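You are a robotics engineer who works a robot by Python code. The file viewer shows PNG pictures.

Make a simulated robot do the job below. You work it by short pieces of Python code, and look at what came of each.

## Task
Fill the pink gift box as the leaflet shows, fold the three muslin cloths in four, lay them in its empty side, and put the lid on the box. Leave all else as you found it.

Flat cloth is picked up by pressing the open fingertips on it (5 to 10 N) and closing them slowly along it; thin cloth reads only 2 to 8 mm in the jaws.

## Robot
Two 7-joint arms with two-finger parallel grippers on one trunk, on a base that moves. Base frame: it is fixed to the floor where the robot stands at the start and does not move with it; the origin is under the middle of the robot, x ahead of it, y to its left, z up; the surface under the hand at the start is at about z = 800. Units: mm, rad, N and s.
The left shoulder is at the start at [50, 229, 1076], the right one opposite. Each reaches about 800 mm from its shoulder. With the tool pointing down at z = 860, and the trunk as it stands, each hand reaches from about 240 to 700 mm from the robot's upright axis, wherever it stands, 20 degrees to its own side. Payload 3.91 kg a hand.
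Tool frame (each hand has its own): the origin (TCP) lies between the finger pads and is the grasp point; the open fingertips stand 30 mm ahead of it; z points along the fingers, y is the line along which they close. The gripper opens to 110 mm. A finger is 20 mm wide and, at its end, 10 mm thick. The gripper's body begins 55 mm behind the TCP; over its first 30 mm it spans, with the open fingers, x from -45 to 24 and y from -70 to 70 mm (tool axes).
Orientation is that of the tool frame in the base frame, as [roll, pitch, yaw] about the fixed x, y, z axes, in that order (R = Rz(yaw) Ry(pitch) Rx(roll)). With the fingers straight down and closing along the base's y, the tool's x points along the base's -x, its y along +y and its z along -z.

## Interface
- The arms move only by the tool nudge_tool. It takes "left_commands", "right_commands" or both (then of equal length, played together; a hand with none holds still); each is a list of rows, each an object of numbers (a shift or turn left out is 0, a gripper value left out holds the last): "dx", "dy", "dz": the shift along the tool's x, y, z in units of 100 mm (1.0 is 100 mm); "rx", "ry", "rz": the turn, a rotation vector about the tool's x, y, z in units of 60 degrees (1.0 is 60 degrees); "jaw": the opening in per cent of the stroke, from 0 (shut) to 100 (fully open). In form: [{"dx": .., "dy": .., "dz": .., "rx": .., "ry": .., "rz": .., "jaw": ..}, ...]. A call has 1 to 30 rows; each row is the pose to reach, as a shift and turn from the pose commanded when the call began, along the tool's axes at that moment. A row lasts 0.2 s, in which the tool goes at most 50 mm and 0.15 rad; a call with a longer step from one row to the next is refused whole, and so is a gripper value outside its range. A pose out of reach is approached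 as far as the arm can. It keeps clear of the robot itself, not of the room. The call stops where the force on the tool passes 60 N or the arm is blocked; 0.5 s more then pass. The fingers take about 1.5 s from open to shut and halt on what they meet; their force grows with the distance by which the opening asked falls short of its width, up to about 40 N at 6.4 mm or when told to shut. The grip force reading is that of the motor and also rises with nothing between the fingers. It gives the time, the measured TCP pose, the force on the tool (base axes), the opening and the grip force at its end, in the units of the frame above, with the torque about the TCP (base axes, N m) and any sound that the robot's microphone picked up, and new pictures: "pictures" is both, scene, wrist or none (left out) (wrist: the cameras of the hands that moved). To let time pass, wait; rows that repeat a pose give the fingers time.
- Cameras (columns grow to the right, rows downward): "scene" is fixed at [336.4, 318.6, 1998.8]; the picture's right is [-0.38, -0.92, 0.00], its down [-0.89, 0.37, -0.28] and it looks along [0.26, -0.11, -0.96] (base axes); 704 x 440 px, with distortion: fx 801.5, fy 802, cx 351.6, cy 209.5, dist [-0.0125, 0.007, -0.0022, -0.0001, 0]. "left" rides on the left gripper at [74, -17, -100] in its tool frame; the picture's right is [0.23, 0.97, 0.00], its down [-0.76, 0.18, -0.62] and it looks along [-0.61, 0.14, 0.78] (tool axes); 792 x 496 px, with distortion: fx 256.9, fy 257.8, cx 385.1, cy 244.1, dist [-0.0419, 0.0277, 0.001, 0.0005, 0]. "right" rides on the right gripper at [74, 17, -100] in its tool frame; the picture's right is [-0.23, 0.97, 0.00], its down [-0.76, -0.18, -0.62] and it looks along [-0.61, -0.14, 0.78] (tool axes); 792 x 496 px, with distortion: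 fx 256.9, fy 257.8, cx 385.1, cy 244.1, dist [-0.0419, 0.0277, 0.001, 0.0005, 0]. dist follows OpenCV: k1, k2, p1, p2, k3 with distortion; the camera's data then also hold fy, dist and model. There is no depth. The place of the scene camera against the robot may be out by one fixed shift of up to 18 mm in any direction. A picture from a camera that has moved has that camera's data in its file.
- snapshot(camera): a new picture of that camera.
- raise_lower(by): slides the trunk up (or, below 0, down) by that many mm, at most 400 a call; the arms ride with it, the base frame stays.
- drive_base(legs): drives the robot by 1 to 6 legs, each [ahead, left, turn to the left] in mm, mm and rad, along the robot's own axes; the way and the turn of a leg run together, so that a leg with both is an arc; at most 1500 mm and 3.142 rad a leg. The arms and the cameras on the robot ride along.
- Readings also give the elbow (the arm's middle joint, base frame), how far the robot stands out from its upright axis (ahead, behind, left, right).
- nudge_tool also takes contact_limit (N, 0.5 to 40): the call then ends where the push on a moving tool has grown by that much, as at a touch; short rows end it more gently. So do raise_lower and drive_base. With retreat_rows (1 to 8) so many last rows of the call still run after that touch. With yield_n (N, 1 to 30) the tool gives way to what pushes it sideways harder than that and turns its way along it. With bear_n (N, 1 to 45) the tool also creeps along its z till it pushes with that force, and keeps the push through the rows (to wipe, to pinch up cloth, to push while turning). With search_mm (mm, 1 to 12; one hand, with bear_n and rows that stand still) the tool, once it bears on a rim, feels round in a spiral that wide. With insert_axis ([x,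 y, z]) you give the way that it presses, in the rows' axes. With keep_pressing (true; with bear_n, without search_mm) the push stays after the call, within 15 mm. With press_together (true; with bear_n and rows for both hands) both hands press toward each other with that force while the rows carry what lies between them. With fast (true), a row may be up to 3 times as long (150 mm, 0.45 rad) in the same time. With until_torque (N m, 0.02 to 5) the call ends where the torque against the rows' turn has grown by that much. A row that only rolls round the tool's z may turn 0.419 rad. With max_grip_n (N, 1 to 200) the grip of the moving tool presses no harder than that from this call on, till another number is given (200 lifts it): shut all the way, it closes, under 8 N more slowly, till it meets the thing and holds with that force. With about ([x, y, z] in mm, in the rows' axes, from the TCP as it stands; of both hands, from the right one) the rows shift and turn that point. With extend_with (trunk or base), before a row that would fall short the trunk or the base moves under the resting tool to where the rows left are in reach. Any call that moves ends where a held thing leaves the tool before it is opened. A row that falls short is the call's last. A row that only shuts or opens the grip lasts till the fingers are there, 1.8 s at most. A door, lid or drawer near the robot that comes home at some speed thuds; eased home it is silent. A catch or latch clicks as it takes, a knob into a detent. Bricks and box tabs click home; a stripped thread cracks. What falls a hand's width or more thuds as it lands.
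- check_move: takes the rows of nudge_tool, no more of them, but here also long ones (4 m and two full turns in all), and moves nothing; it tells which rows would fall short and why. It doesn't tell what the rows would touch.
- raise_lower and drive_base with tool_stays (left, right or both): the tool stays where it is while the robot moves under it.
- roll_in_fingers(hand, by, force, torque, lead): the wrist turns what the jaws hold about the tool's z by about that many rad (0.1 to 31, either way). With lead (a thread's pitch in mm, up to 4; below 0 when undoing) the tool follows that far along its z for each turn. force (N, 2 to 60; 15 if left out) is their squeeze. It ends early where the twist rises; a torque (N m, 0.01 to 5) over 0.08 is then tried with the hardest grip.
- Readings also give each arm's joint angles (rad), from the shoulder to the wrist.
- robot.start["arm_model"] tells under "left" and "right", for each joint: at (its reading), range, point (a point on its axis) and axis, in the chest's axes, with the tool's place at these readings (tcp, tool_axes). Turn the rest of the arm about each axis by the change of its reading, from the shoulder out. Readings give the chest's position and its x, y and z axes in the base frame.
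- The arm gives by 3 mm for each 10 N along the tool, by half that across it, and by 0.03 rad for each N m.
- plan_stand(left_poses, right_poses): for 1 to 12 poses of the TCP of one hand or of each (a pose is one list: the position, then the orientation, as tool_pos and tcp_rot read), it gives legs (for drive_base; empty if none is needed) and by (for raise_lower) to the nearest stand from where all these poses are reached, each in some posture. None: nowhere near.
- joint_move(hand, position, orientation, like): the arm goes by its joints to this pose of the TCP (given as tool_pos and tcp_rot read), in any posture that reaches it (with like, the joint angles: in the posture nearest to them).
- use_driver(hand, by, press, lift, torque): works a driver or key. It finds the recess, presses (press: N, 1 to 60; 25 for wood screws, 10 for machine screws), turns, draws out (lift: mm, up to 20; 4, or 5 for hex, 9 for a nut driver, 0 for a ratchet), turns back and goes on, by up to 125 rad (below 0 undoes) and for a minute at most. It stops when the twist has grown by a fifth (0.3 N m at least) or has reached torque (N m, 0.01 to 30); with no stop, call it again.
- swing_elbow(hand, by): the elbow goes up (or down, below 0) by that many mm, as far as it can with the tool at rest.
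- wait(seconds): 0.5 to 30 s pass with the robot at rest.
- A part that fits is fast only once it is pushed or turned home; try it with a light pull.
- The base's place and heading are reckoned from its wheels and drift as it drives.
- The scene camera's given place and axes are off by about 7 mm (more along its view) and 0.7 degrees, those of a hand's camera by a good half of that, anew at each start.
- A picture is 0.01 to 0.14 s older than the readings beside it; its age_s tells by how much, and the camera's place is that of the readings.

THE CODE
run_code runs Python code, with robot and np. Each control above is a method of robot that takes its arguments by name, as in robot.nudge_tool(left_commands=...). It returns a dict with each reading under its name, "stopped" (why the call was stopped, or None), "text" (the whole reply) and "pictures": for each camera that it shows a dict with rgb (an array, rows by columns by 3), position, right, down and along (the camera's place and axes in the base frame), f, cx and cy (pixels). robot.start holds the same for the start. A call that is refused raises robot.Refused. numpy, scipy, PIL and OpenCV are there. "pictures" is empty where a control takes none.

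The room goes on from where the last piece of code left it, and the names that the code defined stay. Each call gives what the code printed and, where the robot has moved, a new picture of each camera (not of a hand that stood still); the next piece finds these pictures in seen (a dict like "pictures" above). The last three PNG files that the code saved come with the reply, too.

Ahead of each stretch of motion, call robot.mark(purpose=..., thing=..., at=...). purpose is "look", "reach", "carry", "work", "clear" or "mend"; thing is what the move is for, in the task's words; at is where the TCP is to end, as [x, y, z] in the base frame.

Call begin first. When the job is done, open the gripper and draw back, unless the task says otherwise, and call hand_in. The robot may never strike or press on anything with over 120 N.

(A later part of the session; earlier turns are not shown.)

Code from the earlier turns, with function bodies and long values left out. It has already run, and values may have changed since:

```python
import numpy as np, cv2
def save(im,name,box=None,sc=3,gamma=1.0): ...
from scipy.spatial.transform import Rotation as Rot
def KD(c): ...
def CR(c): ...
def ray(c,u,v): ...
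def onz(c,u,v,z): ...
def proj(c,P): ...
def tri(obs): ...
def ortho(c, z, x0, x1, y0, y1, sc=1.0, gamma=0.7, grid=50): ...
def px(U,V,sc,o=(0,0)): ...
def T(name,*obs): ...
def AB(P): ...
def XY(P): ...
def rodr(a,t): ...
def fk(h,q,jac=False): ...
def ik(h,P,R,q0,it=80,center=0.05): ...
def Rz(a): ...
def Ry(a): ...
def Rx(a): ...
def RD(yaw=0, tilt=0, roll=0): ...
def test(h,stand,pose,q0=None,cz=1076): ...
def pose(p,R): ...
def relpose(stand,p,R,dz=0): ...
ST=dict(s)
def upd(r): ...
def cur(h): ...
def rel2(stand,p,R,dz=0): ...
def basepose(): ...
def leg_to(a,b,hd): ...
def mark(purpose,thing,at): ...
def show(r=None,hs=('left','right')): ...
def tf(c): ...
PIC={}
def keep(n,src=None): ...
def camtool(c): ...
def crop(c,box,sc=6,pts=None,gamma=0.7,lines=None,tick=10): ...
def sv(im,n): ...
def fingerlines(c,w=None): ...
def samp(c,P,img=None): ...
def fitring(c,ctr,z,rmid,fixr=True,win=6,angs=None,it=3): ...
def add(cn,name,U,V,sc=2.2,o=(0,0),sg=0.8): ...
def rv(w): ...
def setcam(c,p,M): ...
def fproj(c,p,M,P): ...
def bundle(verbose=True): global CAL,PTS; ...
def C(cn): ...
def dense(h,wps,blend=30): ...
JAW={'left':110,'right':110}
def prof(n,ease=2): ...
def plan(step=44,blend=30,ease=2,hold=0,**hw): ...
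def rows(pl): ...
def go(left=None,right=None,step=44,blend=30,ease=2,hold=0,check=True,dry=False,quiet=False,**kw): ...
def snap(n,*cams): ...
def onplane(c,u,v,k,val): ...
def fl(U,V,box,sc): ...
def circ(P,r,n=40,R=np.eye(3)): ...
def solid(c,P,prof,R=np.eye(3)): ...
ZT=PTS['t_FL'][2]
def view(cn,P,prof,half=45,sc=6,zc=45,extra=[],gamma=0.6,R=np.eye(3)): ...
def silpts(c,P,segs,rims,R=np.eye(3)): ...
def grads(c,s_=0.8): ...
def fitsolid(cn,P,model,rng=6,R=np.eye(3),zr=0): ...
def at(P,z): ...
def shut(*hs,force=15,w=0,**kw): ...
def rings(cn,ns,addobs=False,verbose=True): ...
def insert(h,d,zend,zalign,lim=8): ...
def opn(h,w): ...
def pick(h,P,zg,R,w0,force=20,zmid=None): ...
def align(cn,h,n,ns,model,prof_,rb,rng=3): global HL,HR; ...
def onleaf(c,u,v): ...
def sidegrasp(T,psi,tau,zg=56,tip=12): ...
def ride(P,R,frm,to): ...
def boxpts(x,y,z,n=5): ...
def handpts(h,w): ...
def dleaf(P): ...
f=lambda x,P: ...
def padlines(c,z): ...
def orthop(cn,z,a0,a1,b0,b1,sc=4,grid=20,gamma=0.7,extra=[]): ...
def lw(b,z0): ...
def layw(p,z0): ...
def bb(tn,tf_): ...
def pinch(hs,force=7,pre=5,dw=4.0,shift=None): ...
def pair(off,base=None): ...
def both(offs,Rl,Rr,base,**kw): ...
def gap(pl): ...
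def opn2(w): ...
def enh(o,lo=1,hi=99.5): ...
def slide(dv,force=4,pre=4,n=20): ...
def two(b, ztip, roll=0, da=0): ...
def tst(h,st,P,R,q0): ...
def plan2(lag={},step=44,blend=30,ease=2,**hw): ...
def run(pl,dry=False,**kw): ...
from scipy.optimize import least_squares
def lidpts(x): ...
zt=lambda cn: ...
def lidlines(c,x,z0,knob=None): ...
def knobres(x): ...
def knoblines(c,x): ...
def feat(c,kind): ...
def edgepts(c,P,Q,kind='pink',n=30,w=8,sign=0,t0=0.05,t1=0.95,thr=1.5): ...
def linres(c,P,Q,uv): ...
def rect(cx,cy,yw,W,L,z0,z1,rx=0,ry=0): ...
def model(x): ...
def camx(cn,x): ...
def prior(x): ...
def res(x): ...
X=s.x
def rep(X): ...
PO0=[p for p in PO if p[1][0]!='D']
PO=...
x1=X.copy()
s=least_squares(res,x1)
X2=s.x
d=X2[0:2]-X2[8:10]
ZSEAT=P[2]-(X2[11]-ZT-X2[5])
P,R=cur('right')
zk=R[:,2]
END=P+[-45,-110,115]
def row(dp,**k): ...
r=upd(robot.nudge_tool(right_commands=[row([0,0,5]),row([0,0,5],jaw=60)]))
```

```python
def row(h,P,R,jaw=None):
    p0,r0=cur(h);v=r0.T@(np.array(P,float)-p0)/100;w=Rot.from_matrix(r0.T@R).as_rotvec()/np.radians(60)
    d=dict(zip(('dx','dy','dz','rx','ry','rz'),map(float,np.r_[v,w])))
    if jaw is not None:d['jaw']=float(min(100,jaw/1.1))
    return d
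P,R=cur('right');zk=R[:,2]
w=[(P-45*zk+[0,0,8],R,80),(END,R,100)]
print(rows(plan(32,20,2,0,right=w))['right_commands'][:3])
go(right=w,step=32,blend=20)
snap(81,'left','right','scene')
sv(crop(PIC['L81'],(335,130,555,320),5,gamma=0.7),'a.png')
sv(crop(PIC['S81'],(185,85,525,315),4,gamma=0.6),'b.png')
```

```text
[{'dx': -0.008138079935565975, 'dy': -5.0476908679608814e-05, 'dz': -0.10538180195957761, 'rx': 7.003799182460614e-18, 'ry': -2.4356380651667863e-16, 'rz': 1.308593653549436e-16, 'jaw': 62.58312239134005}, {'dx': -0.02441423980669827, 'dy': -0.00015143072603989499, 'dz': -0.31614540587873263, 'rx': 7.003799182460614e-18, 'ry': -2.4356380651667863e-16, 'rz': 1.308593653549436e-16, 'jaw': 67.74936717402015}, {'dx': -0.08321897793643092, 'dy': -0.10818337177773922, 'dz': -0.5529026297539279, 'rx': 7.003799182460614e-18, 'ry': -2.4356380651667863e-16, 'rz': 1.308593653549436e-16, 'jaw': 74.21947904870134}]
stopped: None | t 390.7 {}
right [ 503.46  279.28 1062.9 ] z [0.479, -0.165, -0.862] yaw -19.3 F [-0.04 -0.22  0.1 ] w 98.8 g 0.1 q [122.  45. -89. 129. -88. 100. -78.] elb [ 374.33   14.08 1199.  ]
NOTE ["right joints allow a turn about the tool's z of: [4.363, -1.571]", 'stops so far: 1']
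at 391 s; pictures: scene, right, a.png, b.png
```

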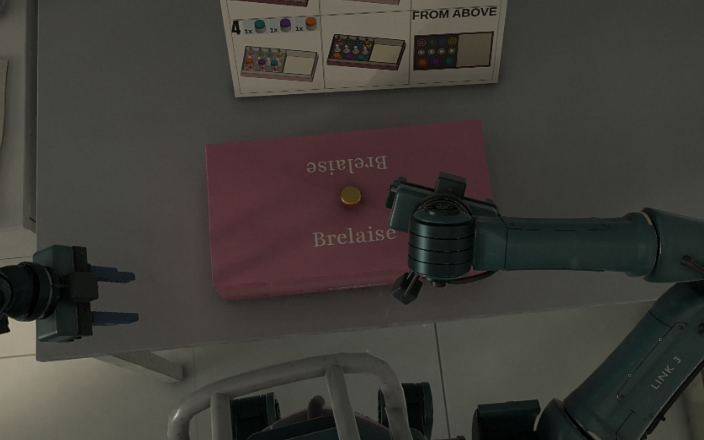

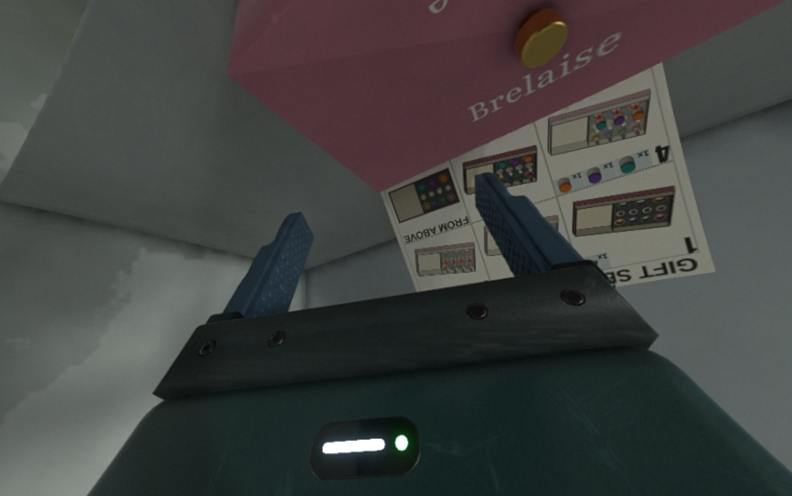

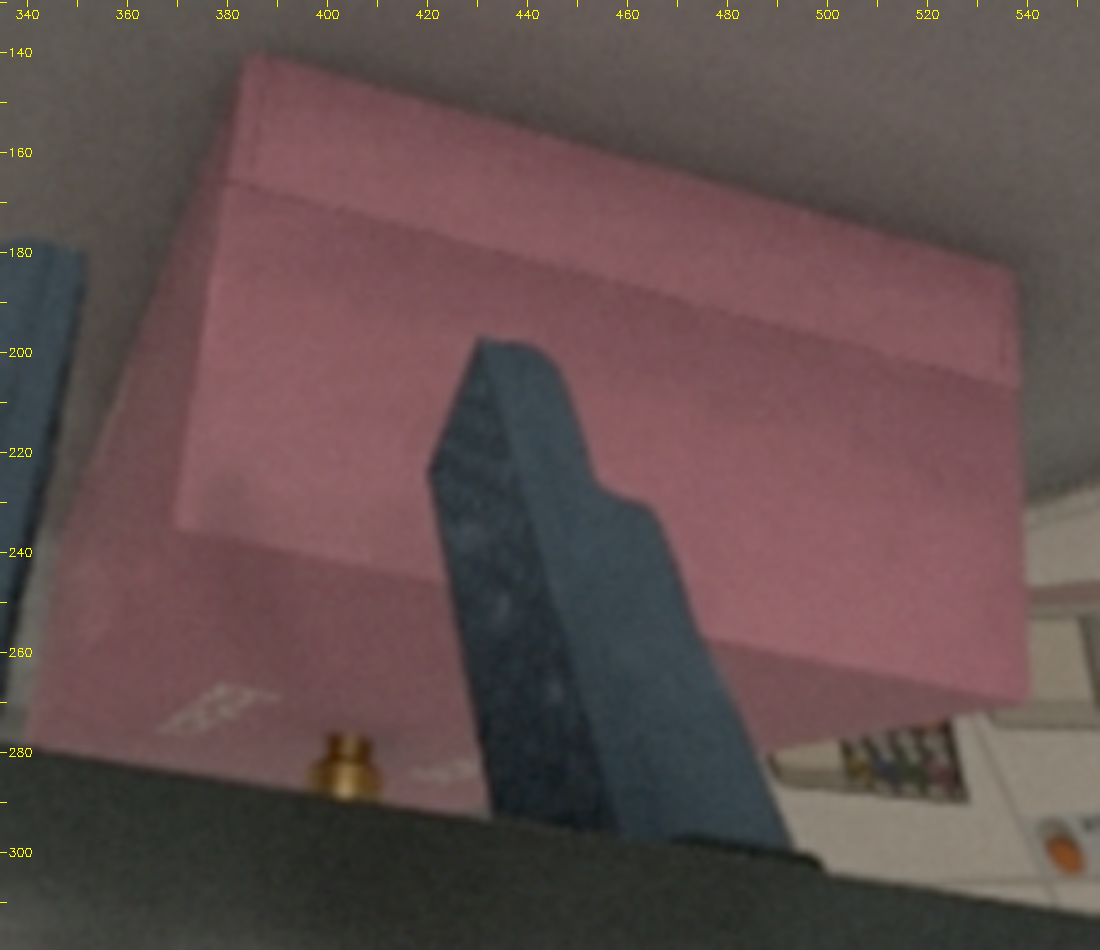

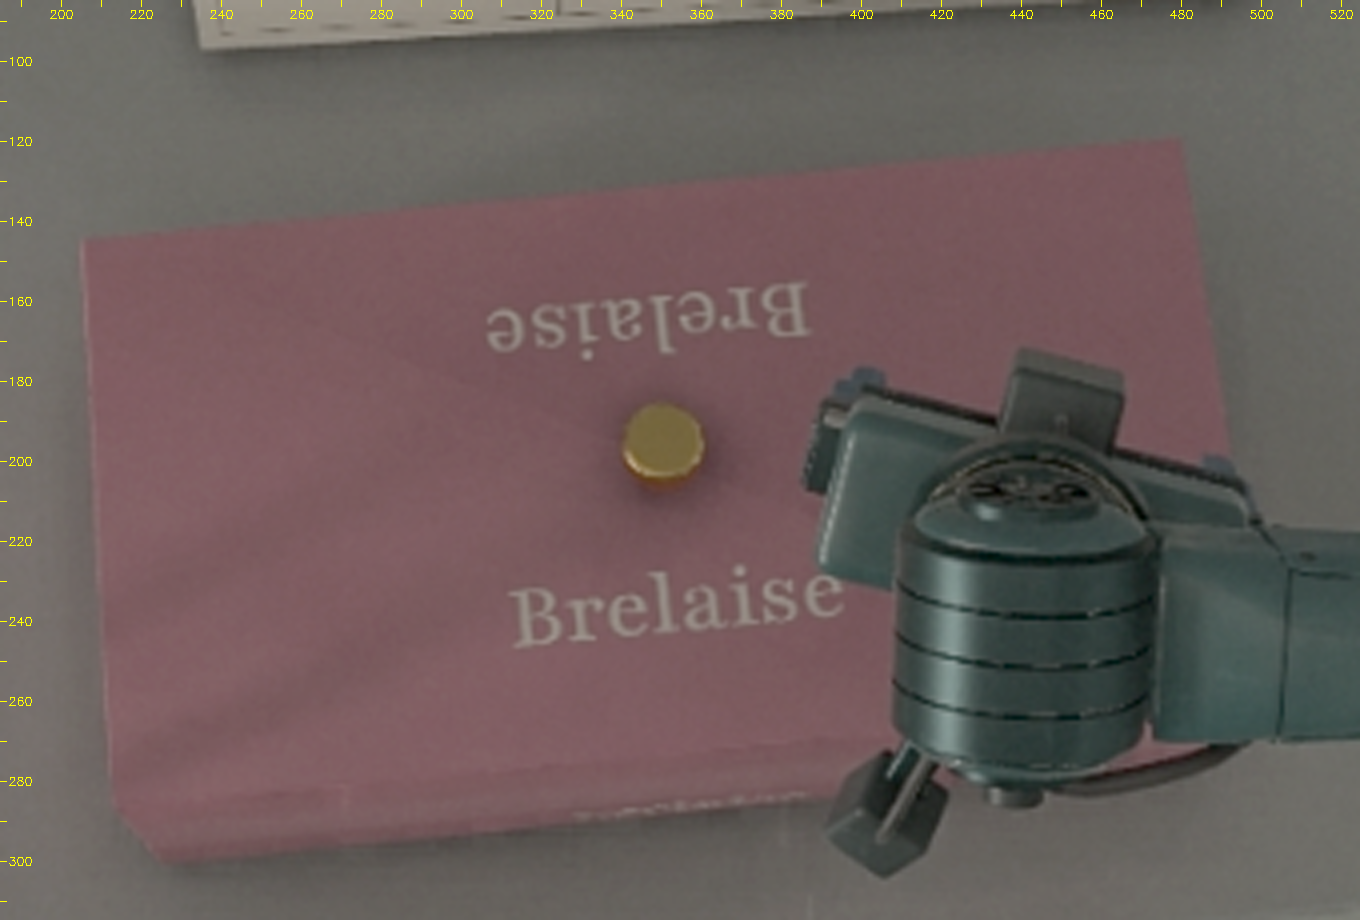

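Request:
hand_in()

```text
Handed in.
```

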